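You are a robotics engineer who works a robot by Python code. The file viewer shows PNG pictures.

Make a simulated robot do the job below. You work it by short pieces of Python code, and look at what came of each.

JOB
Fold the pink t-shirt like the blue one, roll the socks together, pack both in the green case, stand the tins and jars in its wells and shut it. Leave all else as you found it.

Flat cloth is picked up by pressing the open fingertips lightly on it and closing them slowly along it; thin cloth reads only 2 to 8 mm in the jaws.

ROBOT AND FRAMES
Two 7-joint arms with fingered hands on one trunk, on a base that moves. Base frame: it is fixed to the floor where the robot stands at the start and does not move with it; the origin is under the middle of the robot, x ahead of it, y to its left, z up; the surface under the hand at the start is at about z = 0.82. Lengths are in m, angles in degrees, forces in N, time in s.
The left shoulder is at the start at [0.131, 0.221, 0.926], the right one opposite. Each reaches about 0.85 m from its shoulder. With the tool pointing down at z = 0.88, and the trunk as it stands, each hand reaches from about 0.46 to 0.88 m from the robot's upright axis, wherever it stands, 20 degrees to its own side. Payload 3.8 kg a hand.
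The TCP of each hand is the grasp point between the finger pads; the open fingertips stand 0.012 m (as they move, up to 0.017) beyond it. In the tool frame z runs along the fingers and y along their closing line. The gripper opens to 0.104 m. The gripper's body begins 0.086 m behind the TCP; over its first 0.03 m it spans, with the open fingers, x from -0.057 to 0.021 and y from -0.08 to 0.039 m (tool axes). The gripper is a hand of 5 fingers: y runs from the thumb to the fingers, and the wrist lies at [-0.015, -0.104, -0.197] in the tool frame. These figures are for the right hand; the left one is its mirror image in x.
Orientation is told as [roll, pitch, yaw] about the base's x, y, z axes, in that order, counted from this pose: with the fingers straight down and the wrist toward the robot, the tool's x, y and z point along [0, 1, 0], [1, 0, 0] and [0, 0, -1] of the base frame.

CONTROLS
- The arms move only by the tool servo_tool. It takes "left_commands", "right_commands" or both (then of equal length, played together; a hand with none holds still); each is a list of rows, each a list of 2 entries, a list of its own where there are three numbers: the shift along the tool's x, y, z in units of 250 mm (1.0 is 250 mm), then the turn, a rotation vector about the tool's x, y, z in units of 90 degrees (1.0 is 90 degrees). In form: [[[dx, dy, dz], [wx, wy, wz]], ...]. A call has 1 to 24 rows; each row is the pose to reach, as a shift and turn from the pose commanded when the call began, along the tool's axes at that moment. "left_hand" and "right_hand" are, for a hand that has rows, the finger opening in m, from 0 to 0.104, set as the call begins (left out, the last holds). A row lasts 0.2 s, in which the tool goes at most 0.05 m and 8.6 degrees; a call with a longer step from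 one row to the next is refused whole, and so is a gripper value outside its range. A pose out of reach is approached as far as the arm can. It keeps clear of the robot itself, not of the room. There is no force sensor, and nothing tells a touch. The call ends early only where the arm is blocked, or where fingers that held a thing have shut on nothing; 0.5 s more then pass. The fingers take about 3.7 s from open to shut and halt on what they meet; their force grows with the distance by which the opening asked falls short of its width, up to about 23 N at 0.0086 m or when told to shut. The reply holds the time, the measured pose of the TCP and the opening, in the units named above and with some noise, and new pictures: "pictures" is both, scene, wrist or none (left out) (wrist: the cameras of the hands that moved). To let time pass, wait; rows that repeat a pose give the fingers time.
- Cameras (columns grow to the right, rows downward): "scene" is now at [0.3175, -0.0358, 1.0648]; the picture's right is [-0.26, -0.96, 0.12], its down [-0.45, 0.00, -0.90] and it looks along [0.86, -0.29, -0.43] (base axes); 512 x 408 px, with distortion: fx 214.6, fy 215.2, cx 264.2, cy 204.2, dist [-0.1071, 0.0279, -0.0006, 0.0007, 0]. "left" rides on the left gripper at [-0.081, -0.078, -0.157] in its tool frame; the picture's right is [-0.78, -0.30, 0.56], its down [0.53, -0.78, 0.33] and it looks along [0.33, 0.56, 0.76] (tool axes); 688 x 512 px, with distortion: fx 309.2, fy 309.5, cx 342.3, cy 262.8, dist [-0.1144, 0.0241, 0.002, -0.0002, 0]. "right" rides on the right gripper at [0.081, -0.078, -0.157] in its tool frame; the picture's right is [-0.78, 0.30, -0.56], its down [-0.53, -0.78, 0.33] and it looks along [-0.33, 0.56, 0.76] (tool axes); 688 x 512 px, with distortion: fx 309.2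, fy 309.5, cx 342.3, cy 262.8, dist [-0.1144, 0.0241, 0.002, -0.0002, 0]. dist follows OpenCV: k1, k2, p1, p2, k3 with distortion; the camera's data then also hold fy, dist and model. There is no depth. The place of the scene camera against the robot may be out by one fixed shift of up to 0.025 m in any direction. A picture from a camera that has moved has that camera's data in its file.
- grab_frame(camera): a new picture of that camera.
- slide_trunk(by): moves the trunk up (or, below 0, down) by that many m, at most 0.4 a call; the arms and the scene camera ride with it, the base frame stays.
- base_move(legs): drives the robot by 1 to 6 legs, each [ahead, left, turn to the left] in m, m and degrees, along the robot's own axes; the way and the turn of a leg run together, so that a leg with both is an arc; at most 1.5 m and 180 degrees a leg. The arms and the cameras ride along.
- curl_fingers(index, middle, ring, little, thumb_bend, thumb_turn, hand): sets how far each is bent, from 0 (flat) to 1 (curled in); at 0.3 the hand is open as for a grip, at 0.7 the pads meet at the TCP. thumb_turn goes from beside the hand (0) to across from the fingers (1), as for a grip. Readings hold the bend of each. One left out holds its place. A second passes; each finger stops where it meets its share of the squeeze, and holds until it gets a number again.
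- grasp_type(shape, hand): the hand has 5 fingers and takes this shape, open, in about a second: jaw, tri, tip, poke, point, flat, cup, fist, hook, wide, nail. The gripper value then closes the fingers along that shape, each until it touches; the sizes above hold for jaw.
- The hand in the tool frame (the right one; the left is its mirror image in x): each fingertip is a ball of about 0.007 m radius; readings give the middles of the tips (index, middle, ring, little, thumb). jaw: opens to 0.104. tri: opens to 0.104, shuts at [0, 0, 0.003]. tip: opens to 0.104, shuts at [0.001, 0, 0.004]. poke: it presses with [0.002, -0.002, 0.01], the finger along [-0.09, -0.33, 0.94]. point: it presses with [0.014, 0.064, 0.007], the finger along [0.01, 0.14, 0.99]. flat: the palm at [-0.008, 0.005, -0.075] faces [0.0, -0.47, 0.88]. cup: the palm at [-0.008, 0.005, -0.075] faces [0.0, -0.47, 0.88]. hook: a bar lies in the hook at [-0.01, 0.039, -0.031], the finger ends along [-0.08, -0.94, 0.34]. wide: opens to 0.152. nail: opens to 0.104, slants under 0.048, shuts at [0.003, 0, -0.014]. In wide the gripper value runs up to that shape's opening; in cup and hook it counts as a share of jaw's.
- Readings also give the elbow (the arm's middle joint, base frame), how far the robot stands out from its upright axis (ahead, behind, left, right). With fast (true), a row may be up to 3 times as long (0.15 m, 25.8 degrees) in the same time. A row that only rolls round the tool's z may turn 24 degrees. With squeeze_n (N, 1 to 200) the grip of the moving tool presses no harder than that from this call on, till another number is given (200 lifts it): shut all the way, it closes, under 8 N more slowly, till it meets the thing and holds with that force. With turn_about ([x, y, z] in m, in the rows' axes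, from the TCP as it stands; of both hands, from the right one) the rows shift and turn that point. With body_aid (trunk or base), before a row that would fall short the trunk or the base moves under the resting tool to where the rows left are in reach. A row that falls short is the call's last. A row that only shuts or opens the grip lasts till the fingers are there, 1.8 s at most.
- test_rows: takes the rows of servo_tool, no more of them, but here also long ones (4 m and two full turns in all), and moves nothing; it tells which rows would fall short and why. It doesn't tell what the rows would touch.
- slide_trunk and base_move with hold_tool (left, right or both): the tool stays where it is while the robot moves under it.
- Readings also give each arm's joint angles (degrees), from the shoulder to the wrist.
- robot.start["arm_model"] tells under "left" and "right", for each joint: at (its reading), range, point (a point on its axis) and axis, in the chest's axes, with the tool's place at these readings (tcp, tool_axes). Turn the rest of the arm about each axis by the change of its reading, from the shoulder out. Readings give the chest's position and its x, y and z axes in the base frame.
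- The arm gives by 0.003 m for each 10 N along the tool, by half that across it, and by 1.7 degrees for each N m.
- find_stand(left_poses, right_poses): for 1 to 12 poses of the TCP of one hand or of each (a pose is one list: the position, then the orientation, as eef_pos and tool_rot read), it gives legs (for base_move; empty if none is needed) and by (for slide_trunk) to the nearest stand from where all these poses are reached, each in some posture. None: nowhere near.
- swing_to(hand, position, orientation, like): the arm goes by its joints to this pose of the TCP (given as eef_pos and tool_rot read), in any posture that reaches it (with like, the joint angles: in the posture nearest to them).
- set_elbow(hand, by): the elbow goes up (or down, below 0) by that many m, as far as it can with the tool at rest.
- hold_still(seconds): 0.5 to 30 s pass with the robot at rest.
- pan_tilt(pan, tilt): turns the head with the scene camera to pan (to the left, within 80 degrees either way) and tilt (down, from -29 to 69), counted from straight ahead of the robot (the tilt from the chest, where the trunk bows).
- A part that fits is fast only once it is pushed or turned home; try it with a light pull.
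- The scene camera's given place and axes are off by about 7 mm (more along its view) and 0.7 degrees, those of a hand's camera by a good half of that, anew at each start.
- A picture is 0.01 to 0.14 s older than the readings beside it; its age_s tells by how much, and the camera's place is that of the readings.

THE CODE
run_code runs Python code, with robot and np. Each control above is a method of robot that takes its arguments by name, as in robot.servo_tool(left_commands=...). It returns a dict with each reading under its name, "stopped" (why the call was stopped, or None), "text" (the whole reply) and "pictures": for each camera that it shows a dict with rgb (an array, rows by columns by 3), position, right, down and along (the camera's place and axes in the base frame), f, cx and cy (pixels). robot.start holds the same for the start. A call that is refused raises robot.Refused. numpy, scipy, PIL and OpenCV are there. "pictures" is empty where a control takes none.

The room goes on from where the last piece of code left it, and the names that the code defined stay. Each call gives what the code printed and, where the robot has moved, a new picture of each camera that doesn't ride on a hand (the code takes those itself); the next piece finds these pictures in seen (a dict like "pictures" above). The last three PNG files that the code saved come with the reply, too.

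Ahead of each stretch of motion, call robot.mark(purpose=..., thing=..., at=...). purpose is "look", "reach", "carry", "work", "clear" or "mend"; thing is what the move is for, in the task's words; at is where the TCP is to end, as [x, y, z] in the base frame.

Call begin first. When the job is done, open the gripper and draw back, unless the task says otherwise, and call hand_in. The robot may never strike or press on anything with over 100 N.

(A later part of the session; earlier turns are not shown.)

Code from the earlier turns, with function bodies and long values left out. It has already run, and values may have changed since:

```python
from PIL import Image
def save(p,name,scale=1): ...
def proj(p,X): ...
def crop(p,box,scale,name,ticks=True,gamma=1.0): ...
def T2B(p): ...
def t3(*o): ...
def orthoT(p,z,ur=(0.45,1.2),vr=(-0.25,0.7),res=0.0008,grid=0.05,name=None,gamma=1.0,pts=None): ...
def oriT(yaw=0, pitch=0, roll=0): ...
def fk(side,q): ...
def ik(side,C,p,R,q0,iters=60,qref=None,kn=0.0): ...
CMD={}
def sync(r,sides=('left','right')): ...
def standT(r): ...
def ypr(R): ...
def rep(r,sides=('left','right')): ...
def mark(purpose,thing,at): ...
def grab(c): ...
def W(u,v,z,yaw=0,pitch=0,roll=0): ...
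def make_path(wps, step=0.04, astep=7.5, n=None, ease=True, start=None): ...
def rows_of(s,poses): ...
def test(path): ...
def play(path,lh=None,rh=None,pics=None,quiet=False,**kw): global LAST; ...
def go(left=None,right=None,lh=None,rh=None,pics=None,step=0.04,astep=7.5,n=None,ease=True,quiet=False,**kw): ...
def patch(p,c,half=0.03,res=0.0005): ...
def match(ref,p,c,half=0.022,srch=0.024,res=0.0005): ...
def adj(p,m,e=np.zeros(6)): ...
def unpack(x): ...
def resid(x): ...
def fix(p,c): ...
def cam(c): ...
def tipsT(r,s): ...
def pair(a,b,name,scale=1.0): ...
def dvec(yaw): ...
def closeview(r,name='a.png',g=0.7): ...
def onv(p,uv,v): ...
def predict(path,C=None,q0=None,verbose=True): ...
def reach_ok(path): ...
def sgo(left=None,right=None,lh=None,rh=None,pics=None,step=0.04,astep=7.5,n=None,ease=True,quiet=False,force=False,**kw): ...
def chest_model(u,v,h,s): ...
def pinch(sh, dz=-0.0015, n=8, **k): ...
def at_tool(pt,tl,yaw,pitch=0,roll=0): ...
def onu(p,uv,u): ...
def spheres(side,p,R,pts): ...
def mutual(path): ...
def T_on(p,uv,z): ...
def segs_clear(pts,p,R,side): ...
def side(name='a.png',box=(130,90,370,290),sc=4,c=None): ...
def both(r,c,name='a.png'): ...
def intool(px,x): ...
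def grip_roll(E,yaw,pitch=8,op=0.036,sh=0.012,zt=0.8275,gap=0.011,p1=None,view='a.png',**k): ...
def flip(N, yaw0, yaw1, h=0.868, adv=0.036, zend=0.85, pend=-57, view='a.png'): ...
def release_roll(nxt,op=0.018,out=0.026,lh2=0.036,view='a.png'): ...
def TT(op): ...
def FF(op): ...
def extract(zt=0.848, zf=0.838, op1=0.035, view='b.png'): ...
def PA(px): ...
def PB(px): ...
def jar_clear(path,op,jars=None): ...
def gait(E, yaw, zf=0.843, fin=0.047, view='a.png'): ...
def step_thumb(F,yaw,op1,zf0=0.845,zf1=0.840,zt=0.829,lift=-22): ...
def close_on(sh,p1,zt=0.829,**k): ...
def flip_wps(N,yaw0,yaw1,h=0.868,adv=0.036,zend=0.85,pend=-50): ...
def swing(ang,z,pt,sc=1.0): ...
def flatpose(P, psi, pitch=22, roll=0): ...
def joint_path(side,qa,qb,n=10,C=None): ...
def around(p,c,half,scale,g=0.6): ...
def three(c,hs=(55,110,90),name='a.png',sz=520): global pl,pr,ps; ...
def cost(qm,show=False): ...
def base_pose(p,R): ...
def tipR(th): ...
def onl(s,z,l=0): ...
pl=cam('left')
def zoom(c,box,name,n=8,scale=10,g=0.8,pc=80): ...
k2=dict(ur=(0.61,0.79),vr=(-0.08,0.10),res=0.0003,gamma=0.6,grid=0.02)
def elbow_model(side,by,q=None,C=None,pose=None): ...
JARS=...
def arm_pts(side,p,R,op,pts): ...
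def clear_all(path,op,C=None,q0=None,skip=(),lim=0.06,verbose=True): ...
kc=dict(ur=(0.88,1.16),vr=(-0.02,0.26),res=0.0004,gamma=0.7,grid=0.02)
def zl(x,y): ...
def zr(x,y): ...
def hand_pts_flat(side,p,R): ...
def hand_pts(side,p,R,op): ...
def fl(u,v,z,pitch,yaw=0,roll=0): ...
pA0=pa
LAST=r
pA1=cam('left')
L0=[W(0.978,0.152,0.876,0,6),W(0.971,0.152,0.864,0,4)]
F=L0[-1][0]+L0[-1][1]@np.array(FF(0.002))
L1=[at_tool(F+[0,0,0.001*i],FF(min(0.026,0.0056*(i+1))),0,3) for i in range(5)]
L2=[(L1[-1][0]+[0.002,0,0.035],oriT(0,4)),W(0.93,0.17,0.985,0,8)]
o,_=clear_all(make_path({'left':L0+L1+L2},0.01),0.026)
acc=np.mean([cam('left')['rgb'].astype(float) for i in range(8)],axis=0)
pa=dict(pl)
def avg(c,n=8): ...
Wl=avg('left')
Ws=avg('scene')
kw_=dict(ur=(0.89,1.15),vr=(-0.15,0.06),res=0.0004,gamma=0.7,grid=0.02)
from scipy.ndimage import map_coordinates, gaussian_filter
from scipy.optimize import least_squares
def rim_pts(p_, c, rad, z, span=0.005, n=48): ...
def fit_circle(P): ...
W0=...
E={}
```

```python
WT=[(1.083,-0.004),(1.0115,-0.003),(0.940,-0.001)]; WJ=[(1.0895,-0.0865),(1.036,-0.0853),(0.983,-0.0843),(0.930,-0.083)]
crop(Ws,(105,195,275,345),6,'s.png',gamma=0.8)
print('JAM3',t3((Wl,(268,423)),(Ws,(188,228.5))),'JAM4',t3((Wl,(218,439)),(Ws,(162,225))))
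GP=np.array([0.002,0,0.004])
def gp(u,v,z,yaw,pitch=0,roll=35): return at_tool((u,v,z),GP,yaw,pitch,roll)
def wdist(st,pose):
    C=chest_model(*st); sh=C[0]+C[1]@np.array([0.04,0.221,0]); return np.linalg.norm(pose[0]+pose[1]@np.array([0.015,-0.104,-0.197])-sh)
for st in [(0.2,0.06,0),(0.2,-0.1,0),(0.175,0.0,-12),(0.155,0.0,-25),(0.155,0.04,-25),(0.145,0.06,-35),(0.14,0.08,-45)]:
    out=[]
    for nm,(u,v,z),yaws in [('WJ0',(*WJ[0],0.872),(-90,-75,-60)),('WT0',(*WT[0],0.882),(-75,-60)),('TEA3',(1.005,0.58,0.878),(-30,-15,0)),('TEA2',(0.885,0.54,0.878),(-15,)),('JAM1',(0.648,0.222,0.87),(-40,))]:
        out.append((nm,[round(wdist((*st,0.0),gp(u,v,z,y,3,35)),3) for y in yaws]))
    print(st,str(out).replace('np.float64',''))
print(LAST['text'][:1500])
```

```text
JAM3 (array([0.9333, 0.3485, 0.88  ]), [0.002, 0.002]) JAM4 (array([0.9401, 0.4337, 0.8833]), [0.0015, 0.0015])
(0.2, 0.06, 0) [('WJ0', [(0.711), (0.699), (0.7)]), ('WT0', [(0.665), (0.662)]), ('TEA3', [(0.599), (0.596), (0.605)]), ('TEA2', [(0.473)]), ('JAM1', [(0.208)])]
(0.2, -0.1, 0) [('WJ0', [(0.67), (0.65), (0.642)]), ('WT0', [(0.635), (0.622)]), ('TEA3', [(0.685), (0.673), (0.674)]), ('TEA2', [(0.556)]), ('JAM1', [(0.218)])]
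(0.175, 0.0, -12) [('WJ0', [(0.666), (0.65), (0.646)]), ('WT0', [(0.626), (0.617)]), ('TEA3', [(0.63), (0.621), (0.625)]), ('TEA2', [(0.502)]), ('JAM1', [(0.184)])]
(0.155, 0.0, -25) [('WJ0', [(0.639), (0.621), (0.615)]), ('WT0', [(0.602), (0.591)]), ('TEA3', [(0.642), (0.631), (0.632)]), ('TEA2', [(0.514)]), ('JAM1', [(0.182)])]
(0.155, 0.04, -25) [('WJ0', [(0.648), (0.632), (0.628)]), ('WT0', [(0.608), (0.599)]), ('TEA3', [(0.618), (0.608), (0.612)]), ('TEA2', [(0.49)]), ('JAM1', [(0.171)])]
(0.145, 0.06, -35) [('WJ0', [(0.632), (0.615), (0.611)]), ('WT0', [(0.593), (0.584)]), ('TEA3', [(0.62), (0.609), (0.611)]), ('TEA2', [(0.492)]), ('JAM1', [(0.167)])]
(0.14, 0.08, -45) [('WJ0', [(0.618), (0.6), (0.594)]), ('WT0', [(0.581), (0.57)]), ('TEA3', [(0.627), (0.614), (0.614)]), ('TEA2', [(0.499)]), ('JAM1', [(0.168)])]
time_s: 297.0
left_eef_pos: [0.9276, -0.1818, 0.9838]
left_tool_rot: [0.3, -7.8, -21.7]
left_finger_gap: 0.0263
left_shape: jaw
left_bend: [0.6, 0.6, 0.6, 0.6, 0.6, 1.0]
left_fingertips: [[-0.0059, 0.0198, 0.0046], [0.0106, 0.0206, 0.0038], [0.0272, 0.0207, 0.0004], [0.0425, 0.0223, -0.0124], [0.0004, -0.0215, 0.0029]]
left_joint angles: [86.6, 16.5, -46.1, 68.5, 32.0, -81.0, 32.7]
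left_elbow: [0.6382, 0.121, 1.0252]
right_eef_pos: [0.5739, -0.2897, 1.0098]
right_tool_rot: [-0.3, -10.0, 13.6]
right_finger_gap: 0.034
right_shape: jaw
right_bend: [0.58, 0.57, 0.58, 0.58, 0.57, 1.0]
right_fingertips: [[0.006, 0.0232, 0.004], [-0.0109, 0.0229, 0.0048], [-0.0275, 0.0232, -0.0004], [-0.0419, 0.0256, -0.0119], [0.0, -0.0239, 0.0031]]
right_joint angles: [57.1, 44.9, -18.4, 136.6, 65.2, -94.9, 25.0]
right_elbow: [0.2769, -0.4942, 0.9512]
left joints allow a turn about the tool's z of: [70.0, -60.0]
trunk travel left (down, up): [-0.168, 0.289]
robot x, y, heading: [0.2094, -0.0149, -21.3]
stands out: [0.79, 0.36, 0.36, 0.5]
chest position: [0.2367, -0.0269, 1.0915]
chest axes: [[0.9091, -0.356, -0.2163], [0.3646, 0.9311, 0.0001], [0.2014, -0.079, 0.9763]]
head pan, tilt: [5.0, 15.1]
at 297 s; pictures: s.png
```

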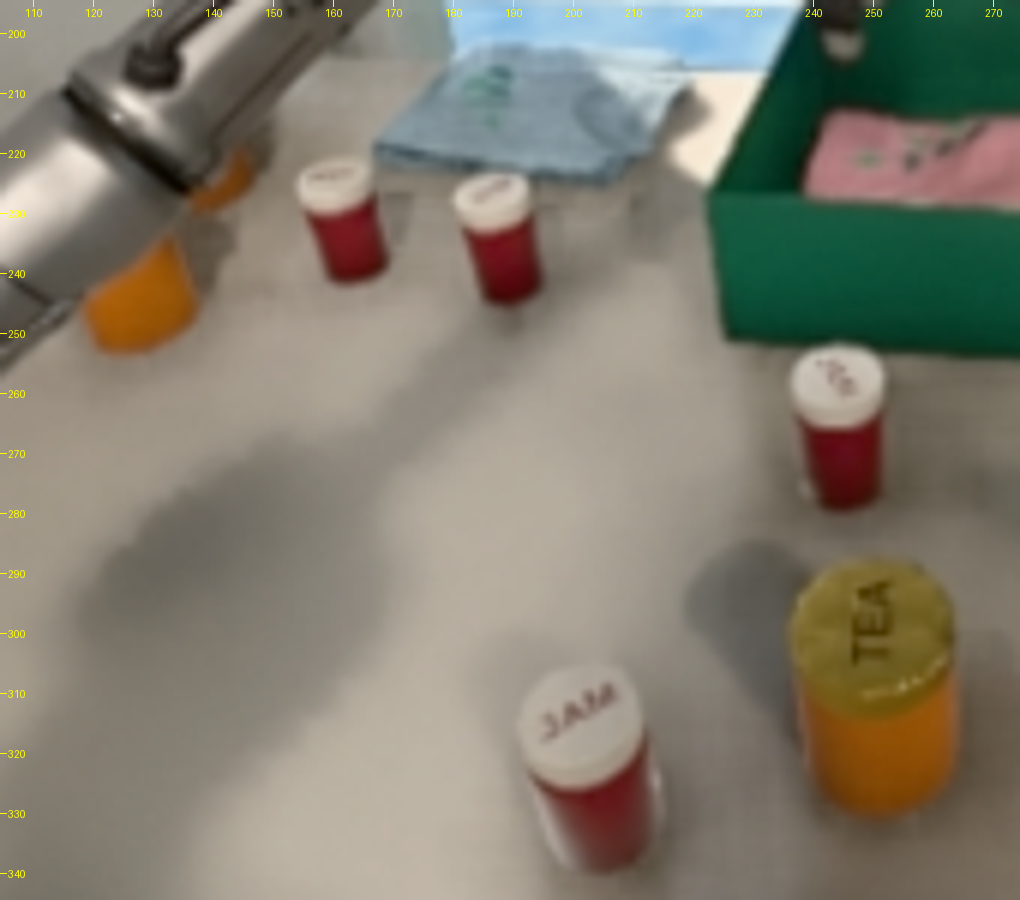

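```python
JARS.update({'JAM3':(0.933,0.349,0.02,0.883),'JAM4':(0.94,0.434,0.02,0.883)})
SC=np.array([0.683,0.006,0.0])
Lw=[W(0.80,0.12,0.99,10,6),W(0.675,0.005,0.915,24,3)]
Rw=[W(0.60,-0.24,0.98,10,10),W(0.55,-0.42,0.93,-22,10)]
path=make_path({'left':Lw,'right':Rw},0.04); o,qe=clear_all(path,{'left':0.1,'right':0.034}); print(mutual(path))
Lp=[W(0.683,0.006,0.832,24,0),W(0.70,0.02,0.96,10,5),W(0.93,0.07,0.97,-60,12,15),W(0.968,0.07,0.90,-80,15,22),W(0.97,0.066,0.845,-82,15,22)]
clear_all(make_path({'left':Lp},0.03,start={'left':Lw[-1]}),0.035,q0=qe)
r=robot.pan_tilt(pan=-70,tilt=30); LAST=r; save(cam('scene'),'s.png')
r=robot.pan_tilt(pan=0,tilt=25); LAST=r
```

```text
left 11 rows err 0.000 mg 0 [  97.    8.  -81.  104.   48. -115.  107.] elb [0.56 0.3  1.06]
right 11 rows err 0.006 mg 0 [ -9.  33.  61. 140.  49. -94.  11.] elb [ 0.2  -0.34  0.86]
{'l:TEA1': (0.049, 10, 'finger'), 'l:counter': (0.044, 10, 'cam'), 'r:counter': (0.001, 1, 'finger')}
[0.18 0.19 0.21 0.22 0.24 0.25 0.23 0.22 0.21 0.19 0.18]
left 23 rows err 0.013 mg 1 [ 89.   1. -55.  19. 102. -53. -90.] elb [0.56 0.26 1.03]
{'l:TEA1': (0.038, 3, 'finger'), 'l:counter': (0.035, 2, 'cam'), 'l:table': (0.007, 22, 'thumb'), 'l:front': (0.004, 22, 'thumb'), 'l:div': (-0.008, 22, 'finger'), 'l:JAM2': (0.032, 22, 'cam'), 'l:left': (0.052, 22, 'wrist')}
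at 301 s; pictures: scene, s.png
```

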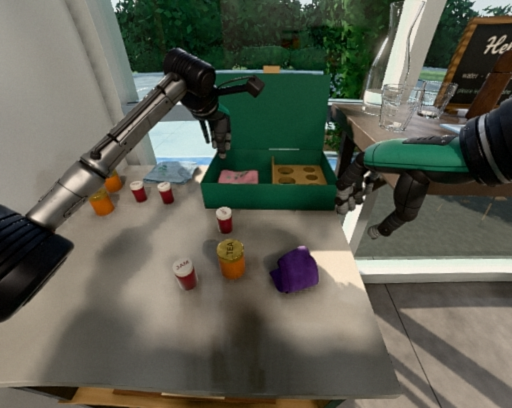

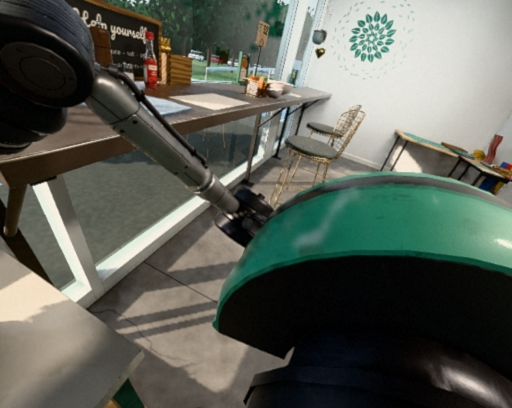

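```python
def sim_drive(st1,s,hold=('left',),n=10,st0=None,poses=None,q0=None,op=0.035):
    st0=np.array(st0 if st0 is not None else standT(LAST)); st1=np.array(st1,float); poses=poses or dict(CMD)
    q={k:np.array((q0 or {}).get(k,LAST[k+'_joint angles']),float) for k in CMD}; out={}
    dh=st1[2]-st0[2]; a=np.radians(st0[2]+dh/2); dd=st1[:2]-st0[:2]; k_=np.sinc(np.radians(dh/2)/np.pi)
    leg=np.array([(dd[0]*np.cos(a)+dd[1]*np.sin(a))/k_,(-dd[0]*np.sin(a)+dd[1]*np.cos(a))/k_])
    for t in np.linspace(0,1,n+1)[1:]:
        a=np.radians(st0[2]+t*dh/2); kk=np.sinc(np.radians(t*dh/2)/np.pi)*t
        st=st0[:2]+kk*np.array([leg[0]*np.cos(a)-leg[1]*np.sin(a),leg[0]*np.sin(a)+leg[1]*np.cos(a)])
        Cn=chest_model(*st,st0[2]+t*dh,s); pth={}
        for k in q:
            if k in hold: pth[k]=[poses[k]]
            else: P_,R_,_,_=fk(k,q[k]); pth[k]=[(Cn[0]+Cn[1]@P_,Cn[1]@R_)]
        o,q=clear_all(pth,op,Cn,q,verbose=False,lim=0.08)
        for kx,vx in o.items():
            if vx[0]<out.get(kx,(9,))[0]: out[kx]=(vx[0],round(t,1),vx[2])
    print('drive',out,{k:v.round(0).tolist() for k,v in q.items()},'right tcp',pth['right'][0][0].round(2)); return q,Cn,{k:v[0] for k,v in pth.items()}
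Rr=W(0.595,-0.075,1.0,30,3)
o,q1=clear_all(make_path({'right':[Rr]}),0.034)
for st in [(0.14,0.08,-45),(0.14,0.07,-38)]:
    q,Cn,pe=sim_drive(st,0.125,poses={'left':CMD['left'],'right':Rr},q0=q1)
    for yw in (24,15):
        Lw=[W(0.80,0.10,0.98,8,8),W(0.678,0.005,0.91,yw,4),W(0.683,0.006,0.832,yw,0)]
        o,qe=clear_all(make_path({'left':Lw},0.04),0.1,Cn,q)
    Lp=[W(0.72,0.03,0.96,12,8),W(1.0,0.11,0.98,0,22),W(1.09,0.125,0.91,0,24),W(1.097,0.125,0.848,0,24)]
    clear_all(make_path({'left':Lp},0.03,start={'left':Lw[-1]}),0.03,Cn,qe)
```

```text
right 2 rows err 0.000 mg 1 [  58.   47.  -17.  142.   69. -104.   34.] elb [ 0.43 -0.37  0.96]
{'r:counter': (0.053, 1, 'finger')}
drive {'l:front': (0.068, np.float64(0.1), 'thumb'), 'r:counter': (0.046, np.float64(0.1), 'finger')} {'left': [39.0, 105.0, -24.0, 95.0, 69.0, -61.0, 53.0], 'right': [58.0, 47.0, -17.0, 142.0, 69.0, -104.0, 34.0]} right tcp [ 0.32 -0.3   1.  ]
left 12 rows err 0.000 mg 12 [-28. 124.  25. 129.  69. -83. 135.] elb [0.6  0.26 1.19]
{'l:TEA1': (0.034, 11, 'finger'), 'l:counter': (0.034, 11, 'cam'), 'l:table': (0.001, 11, 'finger')}
left 12 rows err 0.000 mg 9 [-25. 120.  22. 132.  63. -80. 127.] elb [0.6  0.28 1.19]
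{'l:TEA1': (0.041, 11, 'finger'), 'l:counter': (0.05, 11, 'cam'), 'l:table': (0.001, 11, 'finger')}
left 22 rows err 0.000 mg 9 [ 58.  54. -21.  50.  20. -41.  37.] elb [0.61 0.25 0.97]
{'l:TEA1': (0.041, 1, 'finger'), 'l:counter': (0.053, 0, 'cam'), 'l:table': (0.008, 21, 'thumb'), 'l:front': (0.038, 21, 'wrist'), 'l:lid': (0.007, 21, 'finger'), 'l:lid2': (0.027, 19, 'finger'), 'l:JAM1': (0.042, 21, 'arm'), 'l:left': (0.053, 21, 'finger')}
drive {'l:front': (0.068, np.float64(0.1), 'thumb'), 'r:counter': (0.046, np.float64(0.1), 'finger')} {'left': [56.0, 75.0, -20.0, 91.0, 49.0, -80.0, 40.0], 'right': [58.0, 47.0, -17.0, 142.0, 69.0, -104.0, 34.0]} right tcp [ 0.37 -0.28  1.  ]
left 12 rows err 0.000 mg 0 [ 100.   64.  -97.  125.   53. -104.  121.] elb [0.6  0.3  1.07]
{'l:TEA1': (0.034, 11, 'finger'), 'l:counter': (0.034, 11, 'cam'), 'l:table': (0.001, 11, 'finger')}
left 12 rows err 0.000 mg 0 [  80.   67.  -75.  127.   44. -104.  108.] elb [0.59 0.32 1.03]
{'l:TEA1': (0.041, 11, 'finger'), 'l:counter': (0.05, 11, 'cam'), 'l:table': (0.001, 11, 'finger')}
left 22 rows err 0.000 mg 3 [ 84.  52. -72.  40.  37. -33.  51.] elb [0.61 0.25 1.03]
{'l:TEA1': (0.041, 1, 'finger'), 'l:counter': (0.053, 0, 'cam'), 'l:table': (0.008, 21, 'thumb'), 'l:front': (0.038, 21, 'wrist'), 'l:lid': (0.007, 21, 'finger'), 'l:lid2': (0.027, 19, 'finger'), 'l:left': (0.053, 21, 'finger')}
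at 301 s; pictures: none, as the robot has not moved
```

```python
Lw=[W(0.87,0.145,0.99,4,9),W(0.77,0.08,0.975,12,9),W(0.678,0.008,0.905,22,6)]
Rw=[W(0.592,-0.11,1.005,24,4),W(0.565,-0.29,0.995,-8,2),W(0.55,-0.44,0.98,-28,2)]
path=make_path({'left':Lw,'right':Rw},0.04); o,qe=clear_all(path,{'left':0.1,'right':0.034}); print(mutual(path))
clear_all(make_path({'left':[W(0.683,0.006,0.832,22,0)]},0.02,start={'left':Lw[-1]}),0.1,q0=qe)
mark('reach','socks',(0.683,0.006,0.832))
if min(v[0] for v in o.values())>0.02:
    r=sgo(left=Lw,right=Rw,lh=0.102,step=0.04,pics='wrist')
    three((0.685,0.005,0.84),hs=(45,130,100))
    orthoT(pl,0.838,name='b.png',**k2)
```

```text
left 12 rows err 0.000 mg 0 [  94.    9.  -82.  106.   42. -115.  105.] elb [0.56 0.3  1.04]
right 12 rows err 0.013 mg 0 [   3.   48.   58.  131.   52. -111.   19.] elb [ 0.26 -0.39  0.9 ]
{'l:TEA1': (0.045, 11, 'finger'), 'l:counter': (0.049, 11, 'cam'), 'r:counter': (0.033, 1, 'finger')}
[0.17 0.18 0.18 0.19 0.21 0.22 0.21 0.2  0.19 0.19 0.2  0.2 ]
left 5 rows err 0.000 mg 1 [  87.   11.  -85.  102.   40. -107.  105.] elb [0.55 0.31 1.01]
{'l:TEA1': (0.036, 4, 'finger'), 'l:counter': (0.037, 4, 'cam'), 'l:table': (0.001, 4, 'finger')}
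left 12 rows; err 0.000 mg 0 min clr wall,counter,table [0.23 0.05 0.1 ] end q [  94.    9.  -82.  106.   42. -115.  105.] elb [0.56 0.3  1.04]
right 12 rows; err 0.013 mg 0 min clr wall,counter,table [0.67 0.03 0.21] end q [   3.   48.   58.  131.   52. -111.   19.] elb [ 0.26 -0.39  0.9 ]
right hand would fall short: row 3, 4, 5, 6, 7, 8, 9 (row 3: joint 4 at its end (1 is at the shoulder); short by 0.024 m and 5.0 degrees; another posture of the arm reaches the last pose; with body_aid the robot looks for a place from which the rows are in reach)
left fingertips at the last pose, as now bent (base frame): [[0.653, -0.246, 0.903], [0.653, -0.229, 0.903], [0.654, -0.212, 0.907], [0.654, -0.197, 0.919], [0.612, -0.24, 0.899]]
right fingertips at the last pose, as now bent (base frame): [[0.369, -0.624, 0.975], [0.356, -0.635, 0.975], [0.344, -0.645, 0.979], [0.334, -0.657, 0.991], [0.334, -0.592, 0.975]]
Traceback (most recent call last):
  File "code159", line 8, in <module>
    r=sgo(left=Lw,right=Rw,lh=0.102,step=0.04,pics='wrist')
  File "code30", line 25, in sgo
    raise RuntimeError('not played')
RuntimeError: not played
at 301 s; pictures: scene
```

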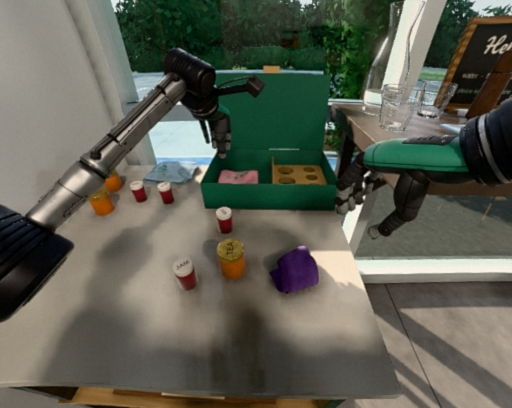

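```python
opts=[[W(0.605,-0.12,1.0,45,8),W(0.57,-0.22,0.985,45,8),W(0.55,-0.32,0.975,35,8)],
      [W(0.60,-0.11,0.99,48,6),W(0.57,-0.20,0.96,48,8),W(0.56,-0.32,0.95,35,12)],
      [W(0.60,-0.11,1.0,55,10),W(0.56,-0.20,0.99,58,12),W(0.54,-0.30,0.98,50,15)]]
for Rw in opts:
    path=make_path({'left':Lw,'right':Rw},0.04); clear_all({'right':path['right']},0.034); print(reach_ok(path), mutual(path).min())
```

```text
right 10 rows err 0.000 mg 5 [   9.   42.   54.  130.   89. -109.  -19.] elb [ 0.27 -0.37  0.88]
{'r:counter': (0.018, 2, 'finger')}
True 0.16
right 10 rows err 0.000 mg 3 [   3.   37.   55.  130.   87. -103.  -25.] elb [ 0.25 -0.36  0.87]
{'r:counter': (0.027, 2, 'finger')}
True 0.16
right 11 rows err 0.000 mg 5 [  10.   39.   54.  127.  100. -110.  -29.] elb [ 0.28 -0.36  0.87]
{'r:counter': (0.031, 3, 'finger')}
True 0.14
at 301 s; pictures: scene
```

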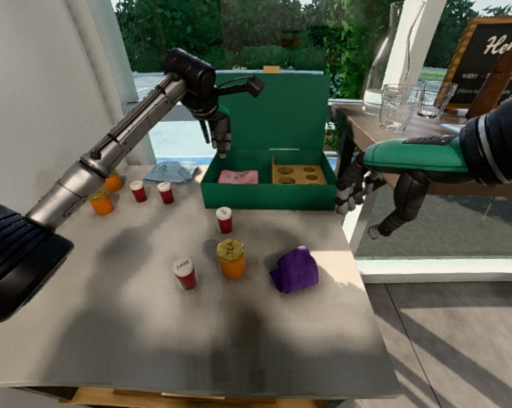

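```python
Rw=[W(0.595,-0.10,1.0,56,10),W(0.55,-0.19,0.99,62,12),W(0.52,-0.29,0.98,55,15)]
path=make_path({'left':Lw,'right':Rw},0.04); o,qe=clear_all(path,{'left':0.1,'right':0.034}); print(mutual(path).min())
mark('reach','socks',(0.683,0.006,0.832))
r=sgo(left=Lw,right=Rw,lh=0.102,step=0.04,pics='wrist')
three((0.685,0.005,0.84),hs=(45,130,100))
orthoT(pl,0.838,name='b.png',**k2);
```

```text
left 11 rows err 0.000 mg 0 [  94.    9.  -82.  106.   42. -115.  105.] elb [0.56 0.3  1.04]
right 11 rows err 0.000 mg 1 [  10.   38.   55.  129.  104. -113.  -30.] elb [ 0.28 -0.36  0.87]
{'l:TEA1': (0.045, 10, 'finger'), 'l:counter': (0.049, 10, 'cam'), 'r:counter': (0.043, 3, 'finger')}
0.13
left 11 rows; err 0.000 mg 0 min clr wall,counter,table [0.23 0.05 0.11] end q [  94.    9.  -82.  106.   42. -115.  105.] elb [0.56 0.3  1.04]
right 11 rows; err 0.000 mg 1 min clr wall,counter,table [0.67 0.04 0.2 ] end q [  10.   38.   55.  129.  104. -113.  -30.] elb [ 0.28 -0.36  0.87]
t 304.0 stopped None stand [0.2   0.063 0.2  ] trunk [-0.168, 0.289]
  left p [0.6774 0.0091 0.9046] ypr [22.1  6.   0.2] dev [-0.6  1.1 -0.4] gap 0.098 q [94.0, 9.2, -81.7, 106.0, 41.8, -115.4, 104.6] elb [0.56 0.3  1.04]
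  right p [ 0.5193 -0.2896  0.979 ] ypr [54.8 15.2  0.6] dev [-0.7  0.4 -1. ] gap 0.034 q [-6.0, 45.5, 61.1, 128.7, 111.2, -101.1, -33.7] elb [ 0.22 -0.39  0.9 ]
at 304 s; pictures: scene, a.png, b.png
```

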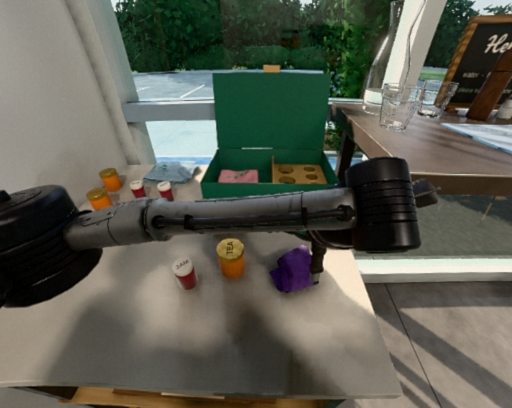

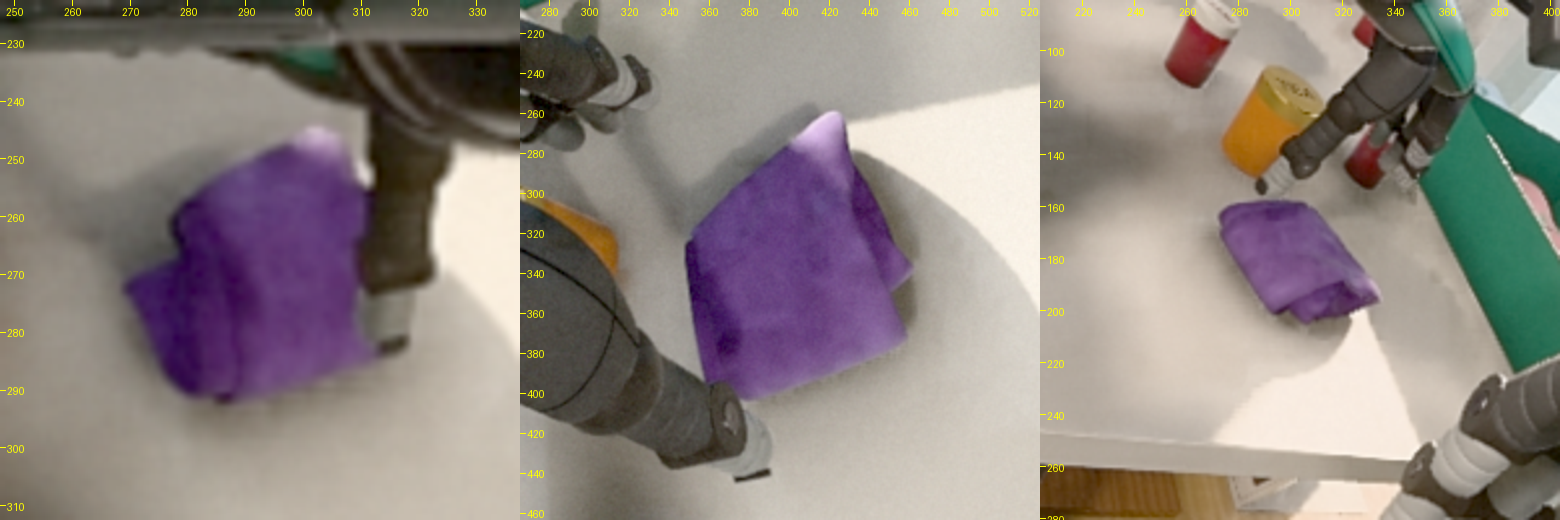

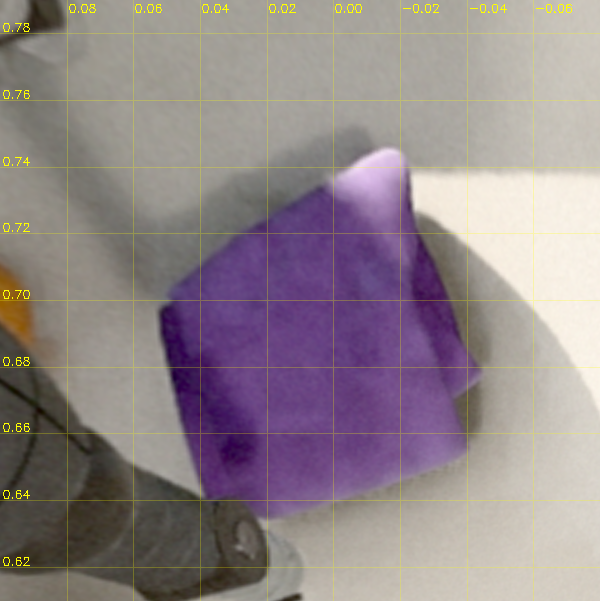

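```python
g=W(0.687,0.001,0.841,24,4)
mark('reach','socks',g[0])
r=sgo(left=[g],step=0.022,quiet=True); print(tipsT(r,'left').round(3))
n=16; seq=[(g[0]+[0,0,0.02*np.clip((i-5)/8,0,1)],g[1]) for i in range(n)]
mark('carry','socks',seq[-1][0])
r=play({'left':seq},lh=0.02,pics='wrist'); print(tipsT(r,'left').round(3))
three((0.685,0.005,0.85),hs=(45,130,70))
```

```text
[[ 0.741  0.019  0.841]
 [ 0.735  0.035  0.841]
 [ 0.727  0.051  0.844]
 [ 0.719  0.063  0.862]
 [ 0.632 -0.022  0.834]]
t 309.8 stopped None stand [0.2   0.063 0.2  ] trunk [-0.168, 0.289]
  left p [0.6863 0.0016 0.8599] ypr [23.8  3.8  0.2] dev [-0.7  0.6 -1.1] gap 0.0152 q [99.0, 8.2, -92.2, 101.3, 48.9, -105.8, 112.1] elb [0.56 0.3  1.06]
[[ 0.704  0.002  0.857]
 [ 0.696  0.018  0.857]
 [ 0.684  0.031  0.86 ]
 [ 0.679  0.044  0.873]
 [ 0.672 -0.006  0.855]]
at 310 s; pictures: scene, a.png
```

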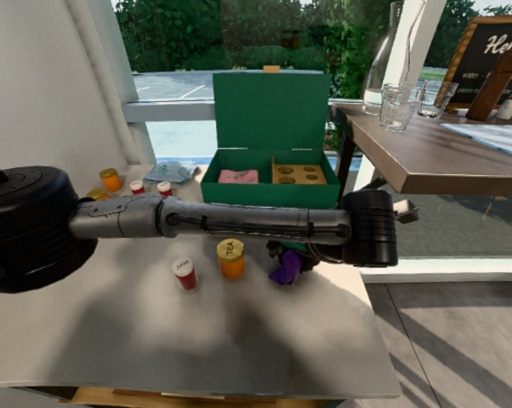

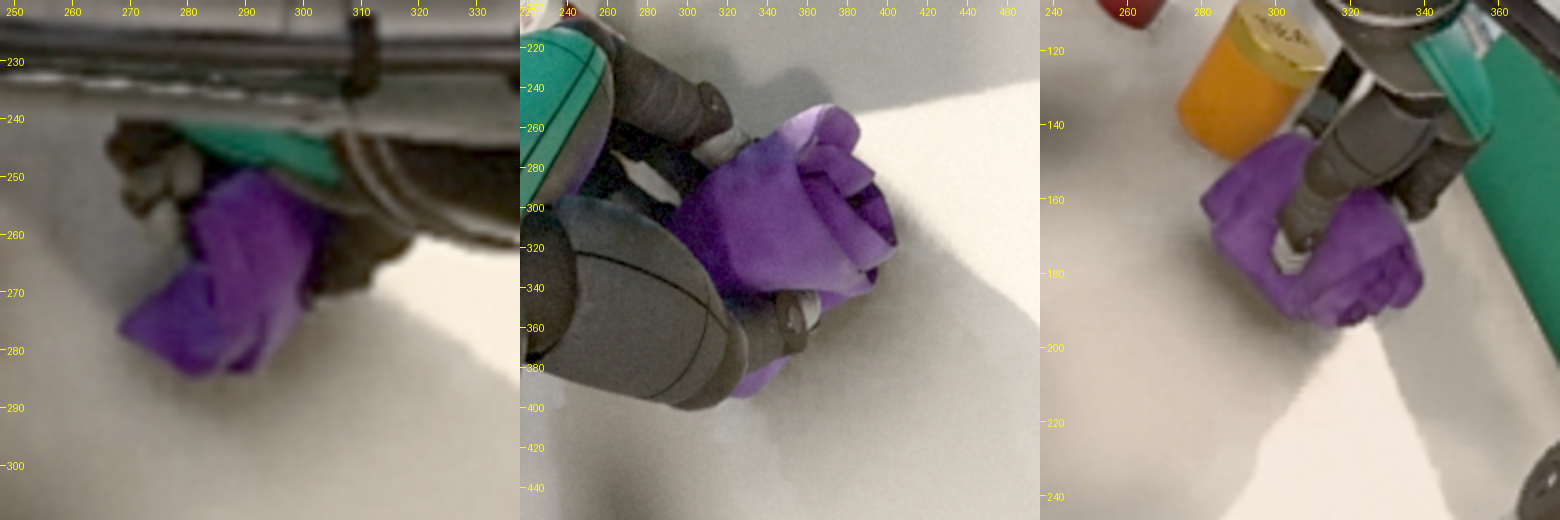

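```python
Lw=[W(0.70,0.008,0.925,20,6),W(0.82,0.07,0.98,8,16),W(0.97,0.15,0.985,0,26)]
path=make_path({'left':Lw},0.035); o,qe=clear_all(path,0.02)
Lp=[W(1.06,0.168,0.95,0,27),W(1.097,0.17,0.90,0,27),W(1.092,0.17,0.866,0,26)]
for s in (0.03,0.01,-0.01):
    q={'left':qe['left']}
    for ss in np.linspace(0.125,s,6): q['left'],e,pts=ik('left',chest_model(0.2,0.063,0.2,ss),*Lw[-1],q['left'])
    print(s,pts[3].round(2)); clear_all(make_path({'left':Lp},0.02,start={'left':Lw[-1]}),0.03,chest_model(0.2,0.063,0.2,s),q)
mark('carry','socks',Lp[-1][0])
r=sgo(left=Lw,step=0.035,pics='wrist')
three((0.97,0.15,0.97),hs=(40,130,50))
```

```text
left 13 rows err 0.000 mg 8 [106.  26. -90.  72.  39. -54.  64.] elb [0.54 0.38 1.1 ]
{'l:TEA1': (0.05, 0, 'finger'), 'l:counter': (0.032, 0, 'cam'), 'l:table': (0.046, 0, 'thumb')}
0.03 [0.58 0.4  1.03]
left 11 rows err 0.000 mg 29 [113.   9. -84.  36.  48. -41.  43.] elb [0.61 0.3  0.97]
{'l:lid': (0.008, 8, 'finger'), 'l:left': (0.01, 10, 'finger'), 'l:lid2': (0.024, 7, 'finger'), 'l:table': (0.025, 10, 'thumb'), 'l:front': (0.046, 10, 'wrist')}
0.01 [0.58 0.4  1.01]
left 11 rows err 0.000 mg 33 [117.  13. -83.  43.  47. -45.  45.] elb [0.61 0.32 0.96]
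{'l:lid': (0.008, 8, 'finger'), 'l:left': (0.01, 10, 'finger'), 'l:lid2': (0.024, 7, 'finger'), 'l:table': (0.025, 10, 'thumb'), 'l:JAM1': (0.059, 9, 'arm'), 'l:front': (0.046, 10, 'wrist')}
-0.01 [0.59 0.4  0.99]
left 11 rows err 0.000 mg 36 [121.  15. -82.  48.  47. -49.  45.] elb [0.62 0.34 0.94]
{'l:lid': (0.008, 8, 'finger'), 'l:left': (0.01, 10, 'finger'), 'l:lid2': (0.024, 7, 'finger'), 'l:JAM1': (0.056, 9, 'arm'), 'l:table': (0.025, 10, 'thumb'), 'l:front': (0.046, 10, 'wrist')}
left 13 rows; err 0.000 mg 8 min clr wall,counter,table [0.2  0.03 0.1 ] end q [106.  26. -90.  72.  39. -54.  64.] elb [0.54 0.38 1.1 ]
t 313.3 stopped None stand [0.2   0.063 0.2  ] trunk [-0.168, 0.289]
  left p [0.9699 0.1501 0.9836] ypr [-0.  25.9  0.2] dev [-0.1  0.1 -1.4] gap 0.0152 q [106.5, 25.6, -90.6, 72.5, 39.4, -53.9, 64.6] elb [0.54 0.38 1.1 ]
at 314 s; pictures: scene, a.png
```

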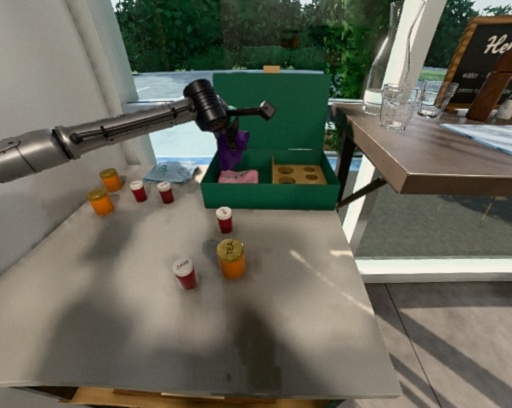

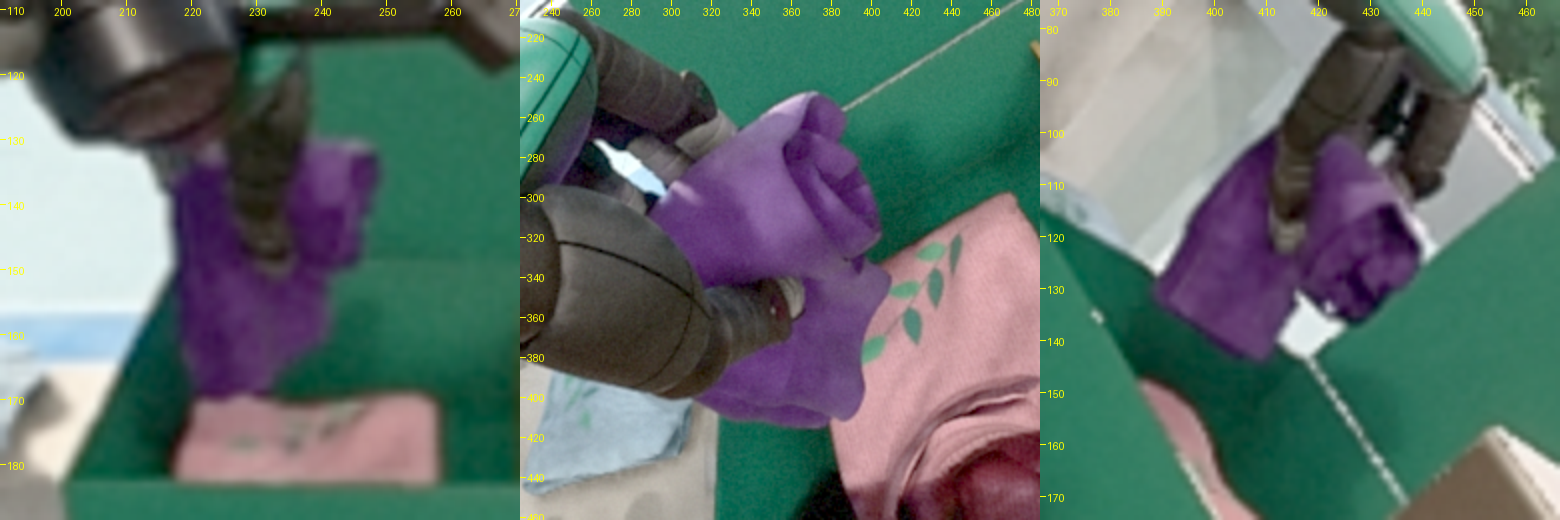

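```python
r=robot.slide_trunk(by=-0.115,hold_tool='left'); LAST=r; sync(r); rep(r)
Lp=[W(1.06,0.152,0.965,0,30),W(1.10,0.153,0.915,0,32),W(1.101,0.153,0.886,0,31)]
o,_=clear_all(make_path({'left':Lp},0.02),0.02)
if o['l:lid'][0]>0.002: r=sgo(left=Lp,step=0.02,pics='wrist')
ps=cam('scene'); pl=cam('left'); save(pl,'l.png')
```

```text
t 316.3 stopped None stand [0.2   0.063 0.2  ] trunk [-0.053, 0.404]
  left p [0.9687 0.1496 0.9846] ypr [-0.2 26.   0.2] dev [0. 0. 0.] gap 0.0152 q [128.7, 28.9, -81.2, 80.3, 49.8, -68.6, 55.6] elb [0.58 0.4  1.01]
  right p [ 0.5191 -0.2895  0.8655] ypr [54.8 15.2  0.4] dev [0. 0. 0.] gap 0.034 q [10.0, 41.8, 70.6, 132.8, 117.9, -111.5, -26.6] elb [ 0.28 -0.37  0.74]
left 11 rows err 0.000 mg 33 [118.  10. -85.  40.  43. -41.  49.] elb [0.61 0.31 0.96]
{'l:lid': (0.008, 10, 'finger'), 'l:lid2': (0.025, 8, 'finger'), 'l:left': (0.028, 10, 'finger'), 'l:JAM1': (0.054, 10, 'arm'), 'l:front': (0.051, 10, 'wrist'), 'l:table': (0.046, 10, 'thumb')}
left 11 rows; err 0.000 mg 33 min clr wall,counter,table [0.2  0.19 0.08] end q [118.  10. -85.  40.  43. -41.  49.] elb [0.61 0.31 0.96]
t 319.0 stopped None stand [0.2   0.063 0.2  ] trunk [-0.053, 0.404]
  left p [1.101  0.1528 0.884 ] ypr [ 0.  31.1 -0.2] dev [-0.  -0.2 -2. ] gap 0.0152 q [117.6, 10.4, -83.8, 41.0, 42.0, -41.5, 49.4] elb [0.61 0.31 0.96]
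at 319 s; pictures: scene, l.png
```

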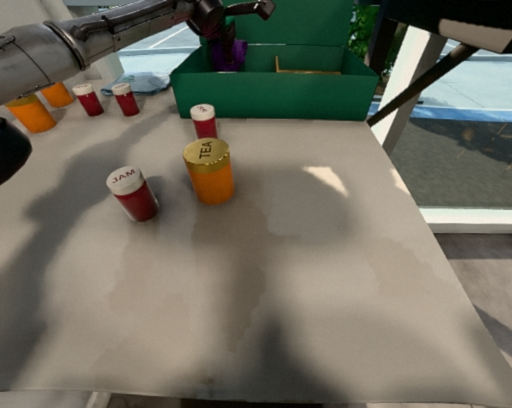

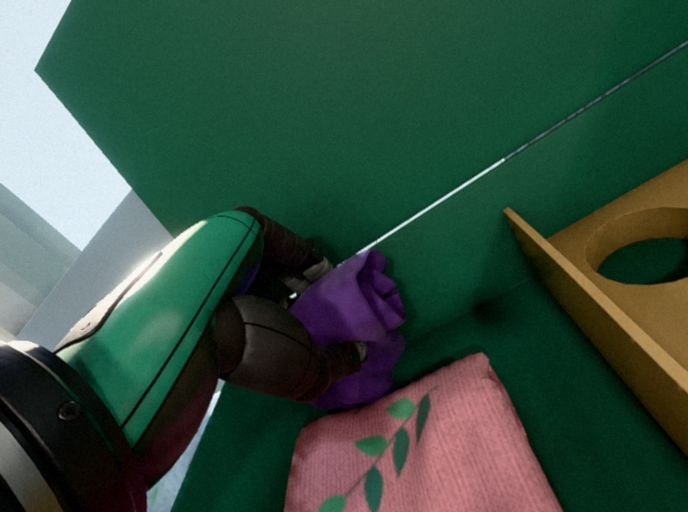

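```python
zoom('left',(270,220,520,440),'l.png',scale=4,pc=92,n=6,g=0.6)
print('floor/back wall line',T_on(pl,(450,318),0.825),T_on(pl,(520,283),0.825),'hinge',T_on(pl,(430,206),0.90),'shirt fold',T_on(pl,(390,397),0.852),T_on(pl,(482,353),0.852))
print('tail',T_on(pl,(392,391),0.83),T_on(pl,(404,340),0.83))
```

```text
floor/back wall line [1.1238 0.1036 0.825 ] [1.1207 0.0518 0.825 ] hinge [1.1358 0.0729 0.9   ] shirt fold [1.0617 0.144  0.852 ] [1.0619 0.0897 0.852 ]
tail [1.0837 0.1545 0.83  ] [1.1208 0.1395 0.83  ]
at 319 s; pictures: l.png
```

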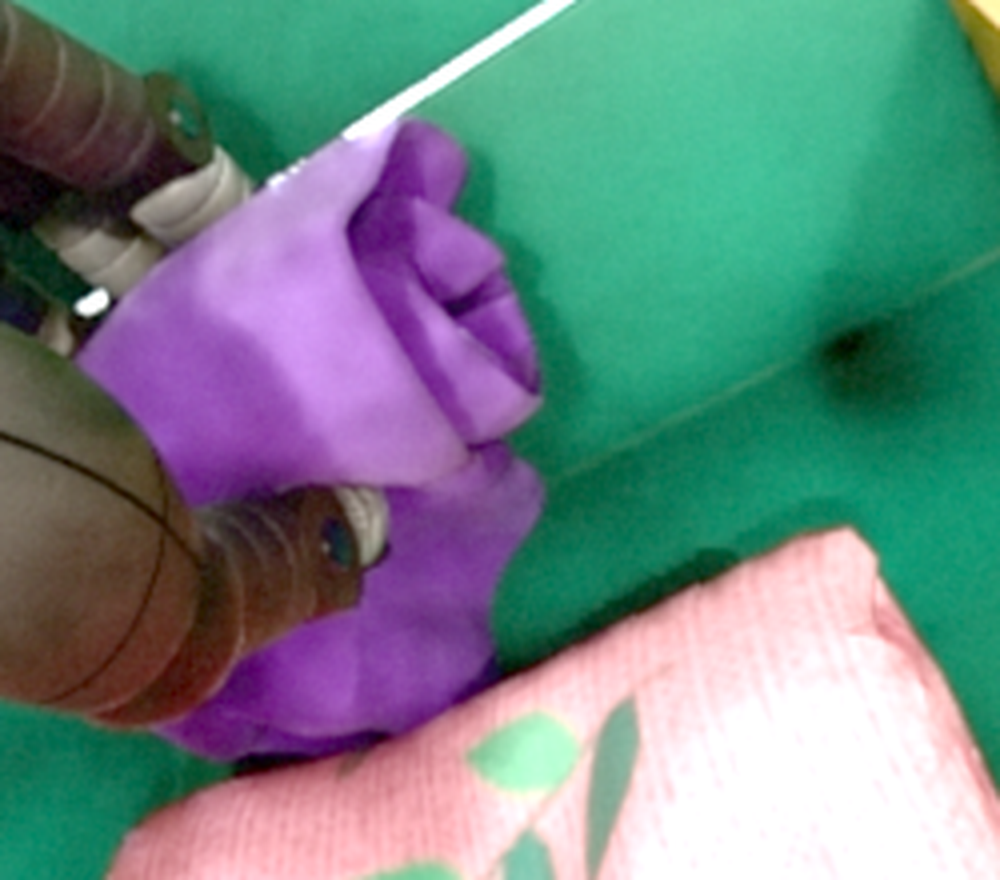

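```python
Lp=[W(1.08,0.153,0.888,0,30),W(1.066,0.153,0.882,0,28),W(1.072,0.153,0.871,0,26)]
mark('carry','socks',(1.09,0.153,0.855))
r=sgo(left=Lp,step=0.012,pics='wrist',quiet=True)
zoom('left',(270,220,520,440),'l.png',scale=4,pc=92,n=6,g=0.6)
```

```text
at 322 s; pictures: scene, l.png
```

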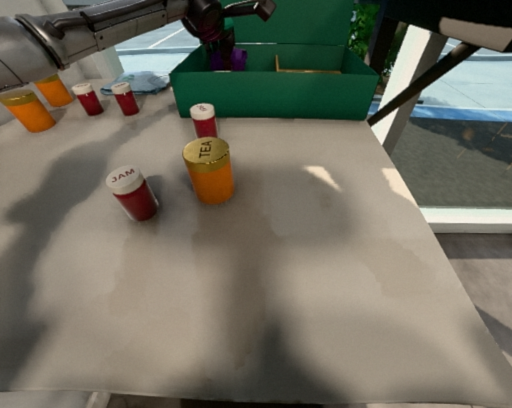

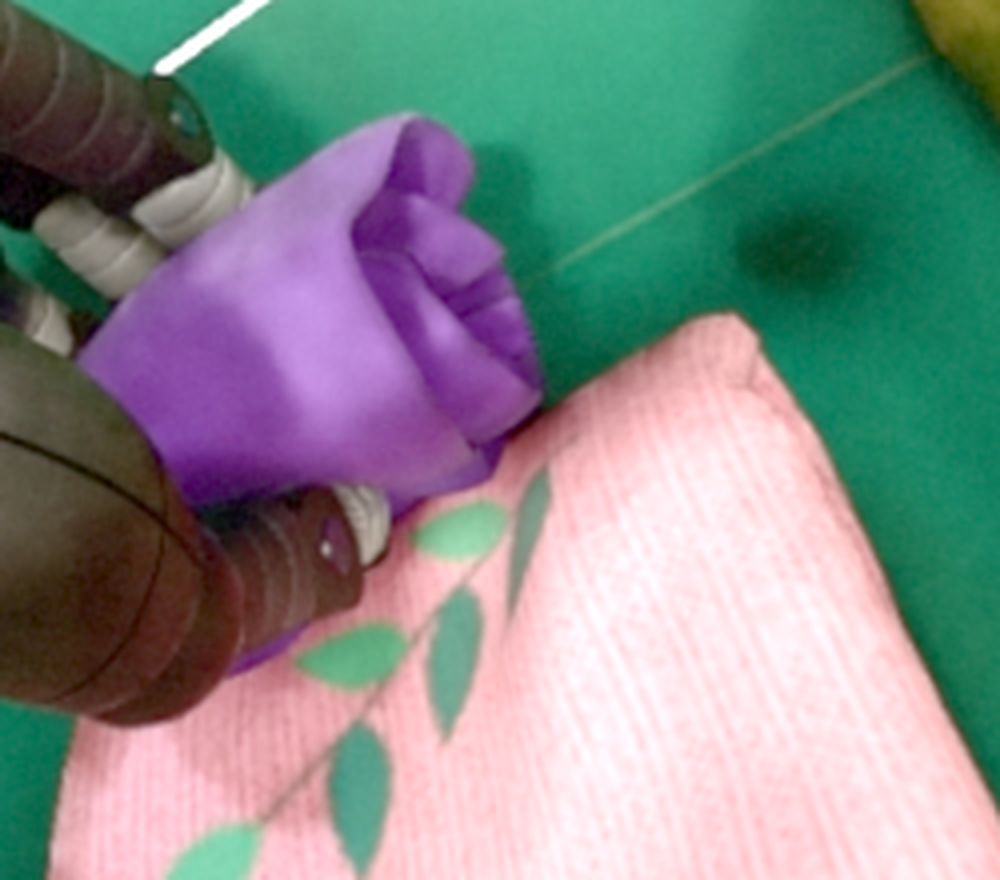

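```python
Lp=[W(1.088,0.153,0.863,0,26),W(1.094,0.153,0.849,0,25)]
L1=[W(1.092,0.153,0.854,0,23),W(1.088,0.153,0.864,0,21)]
L2=[W(1.078,0.153,0.895,0,20),W(1.04,0.17,0.95,0,16),W(0.99,0.20,0.99,0,12)]
clear_all(make_path({'left':Lp},0.01),0.02); clear_all(make_path({'left':L1+L2},0.01,start={'left':Lp[-1]}),0.042)
r=sgo(left=Lp,step=0.01,pics='wrist')
zoom('left',(270,220,520,440),'b.png',scale=4,pc=92,n=4,g=0.6)
mark('clear','socks',L2[-1][0])
r=sgo(left=L1,lh=0.046,n=6,ease=False,quiet=True)
r=sgo(left=L2,step=0.016,pics='wrist')
pl=avg('left'); save(pl,'l.png'); orthoT(pl,0.855,name='a.png',**kc);
```

```text
left 5 rows err 0.000 mg 31 [117.   9. -85.  37.  49. -43.  44.] elb [0.61 0.3  0.95]
{'l:front': (0.034, 4, 'wrist'), 'l:left': (0.026, 4, 'finger'), 'l:lid': (0.015, 4, 'finger'), 'l:lid2': (0.048, 4, 'finger'), 'l:table': (0.01, 4, 'thumb'), 'l:JAM1': (0.042, 4, 'arm'), 'l:JAM2': (0.057, 4, 'arm')}
left 20 rows err 0.000 mg 28 [131.  23. -77.  57.  65. -74.  35.] elb [0.59 0.37 1.03]
{'l:JAM1': (0.042, 0, 'arm'), 'l:front': (0.045, 0, 'wrist'), 'l:left': (0.026, 0, 'finger'), 'l:lid': (0.007, 0, 'finger'), 'l:lid2': (0.031, 4, 'finger'), 'l:table': (0.012, 0, 'thumb')}
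left 5 rows; err 0.000 mg 31 min clr wall,counter,table [0.26 0.19 0.06] end q [117.   9. -85.  37.  49. -43.  44.] elb [0.61 0.3  0.95]
t 323.0 stopped None stand [0.2   0.063 0.2  ] trunk [-0.053, 0.404]
  left p [1.094  0.1535 0.8477] ypr [ 0.2 25.1 -0.1] dev [-0.   0.5 -1.3] gap 0.0152 q [116.3, 8.8, -84.0, 37.7, 47.9, -43.4, 44.3] elb [0.62 0.3  0.95]
left 12 rows; err 0.000 mg 28 min clr wall,counter,table [0.22 0.19 0.08] end q [130.  22. -75.  57.  63. -74.  34.] elb [0.59 0.37 1.02]
t 327.5 stopped None stand [0.2   0.063 0.2  ] trunk [-0.053, 0.404]
  left p [0.9906 0.2011 0.9888] ypr [-0.  12.   0.1] dev [ 0.6  1.1 -1.2] gap 0.0455 q [129.9, 22.4, -75.6, 56.9, 63.6, -74.1, 34.1] elb [0.59 0.37 1.02]
at 328 s; pictures: scene, b.png, l.png, a.png
```

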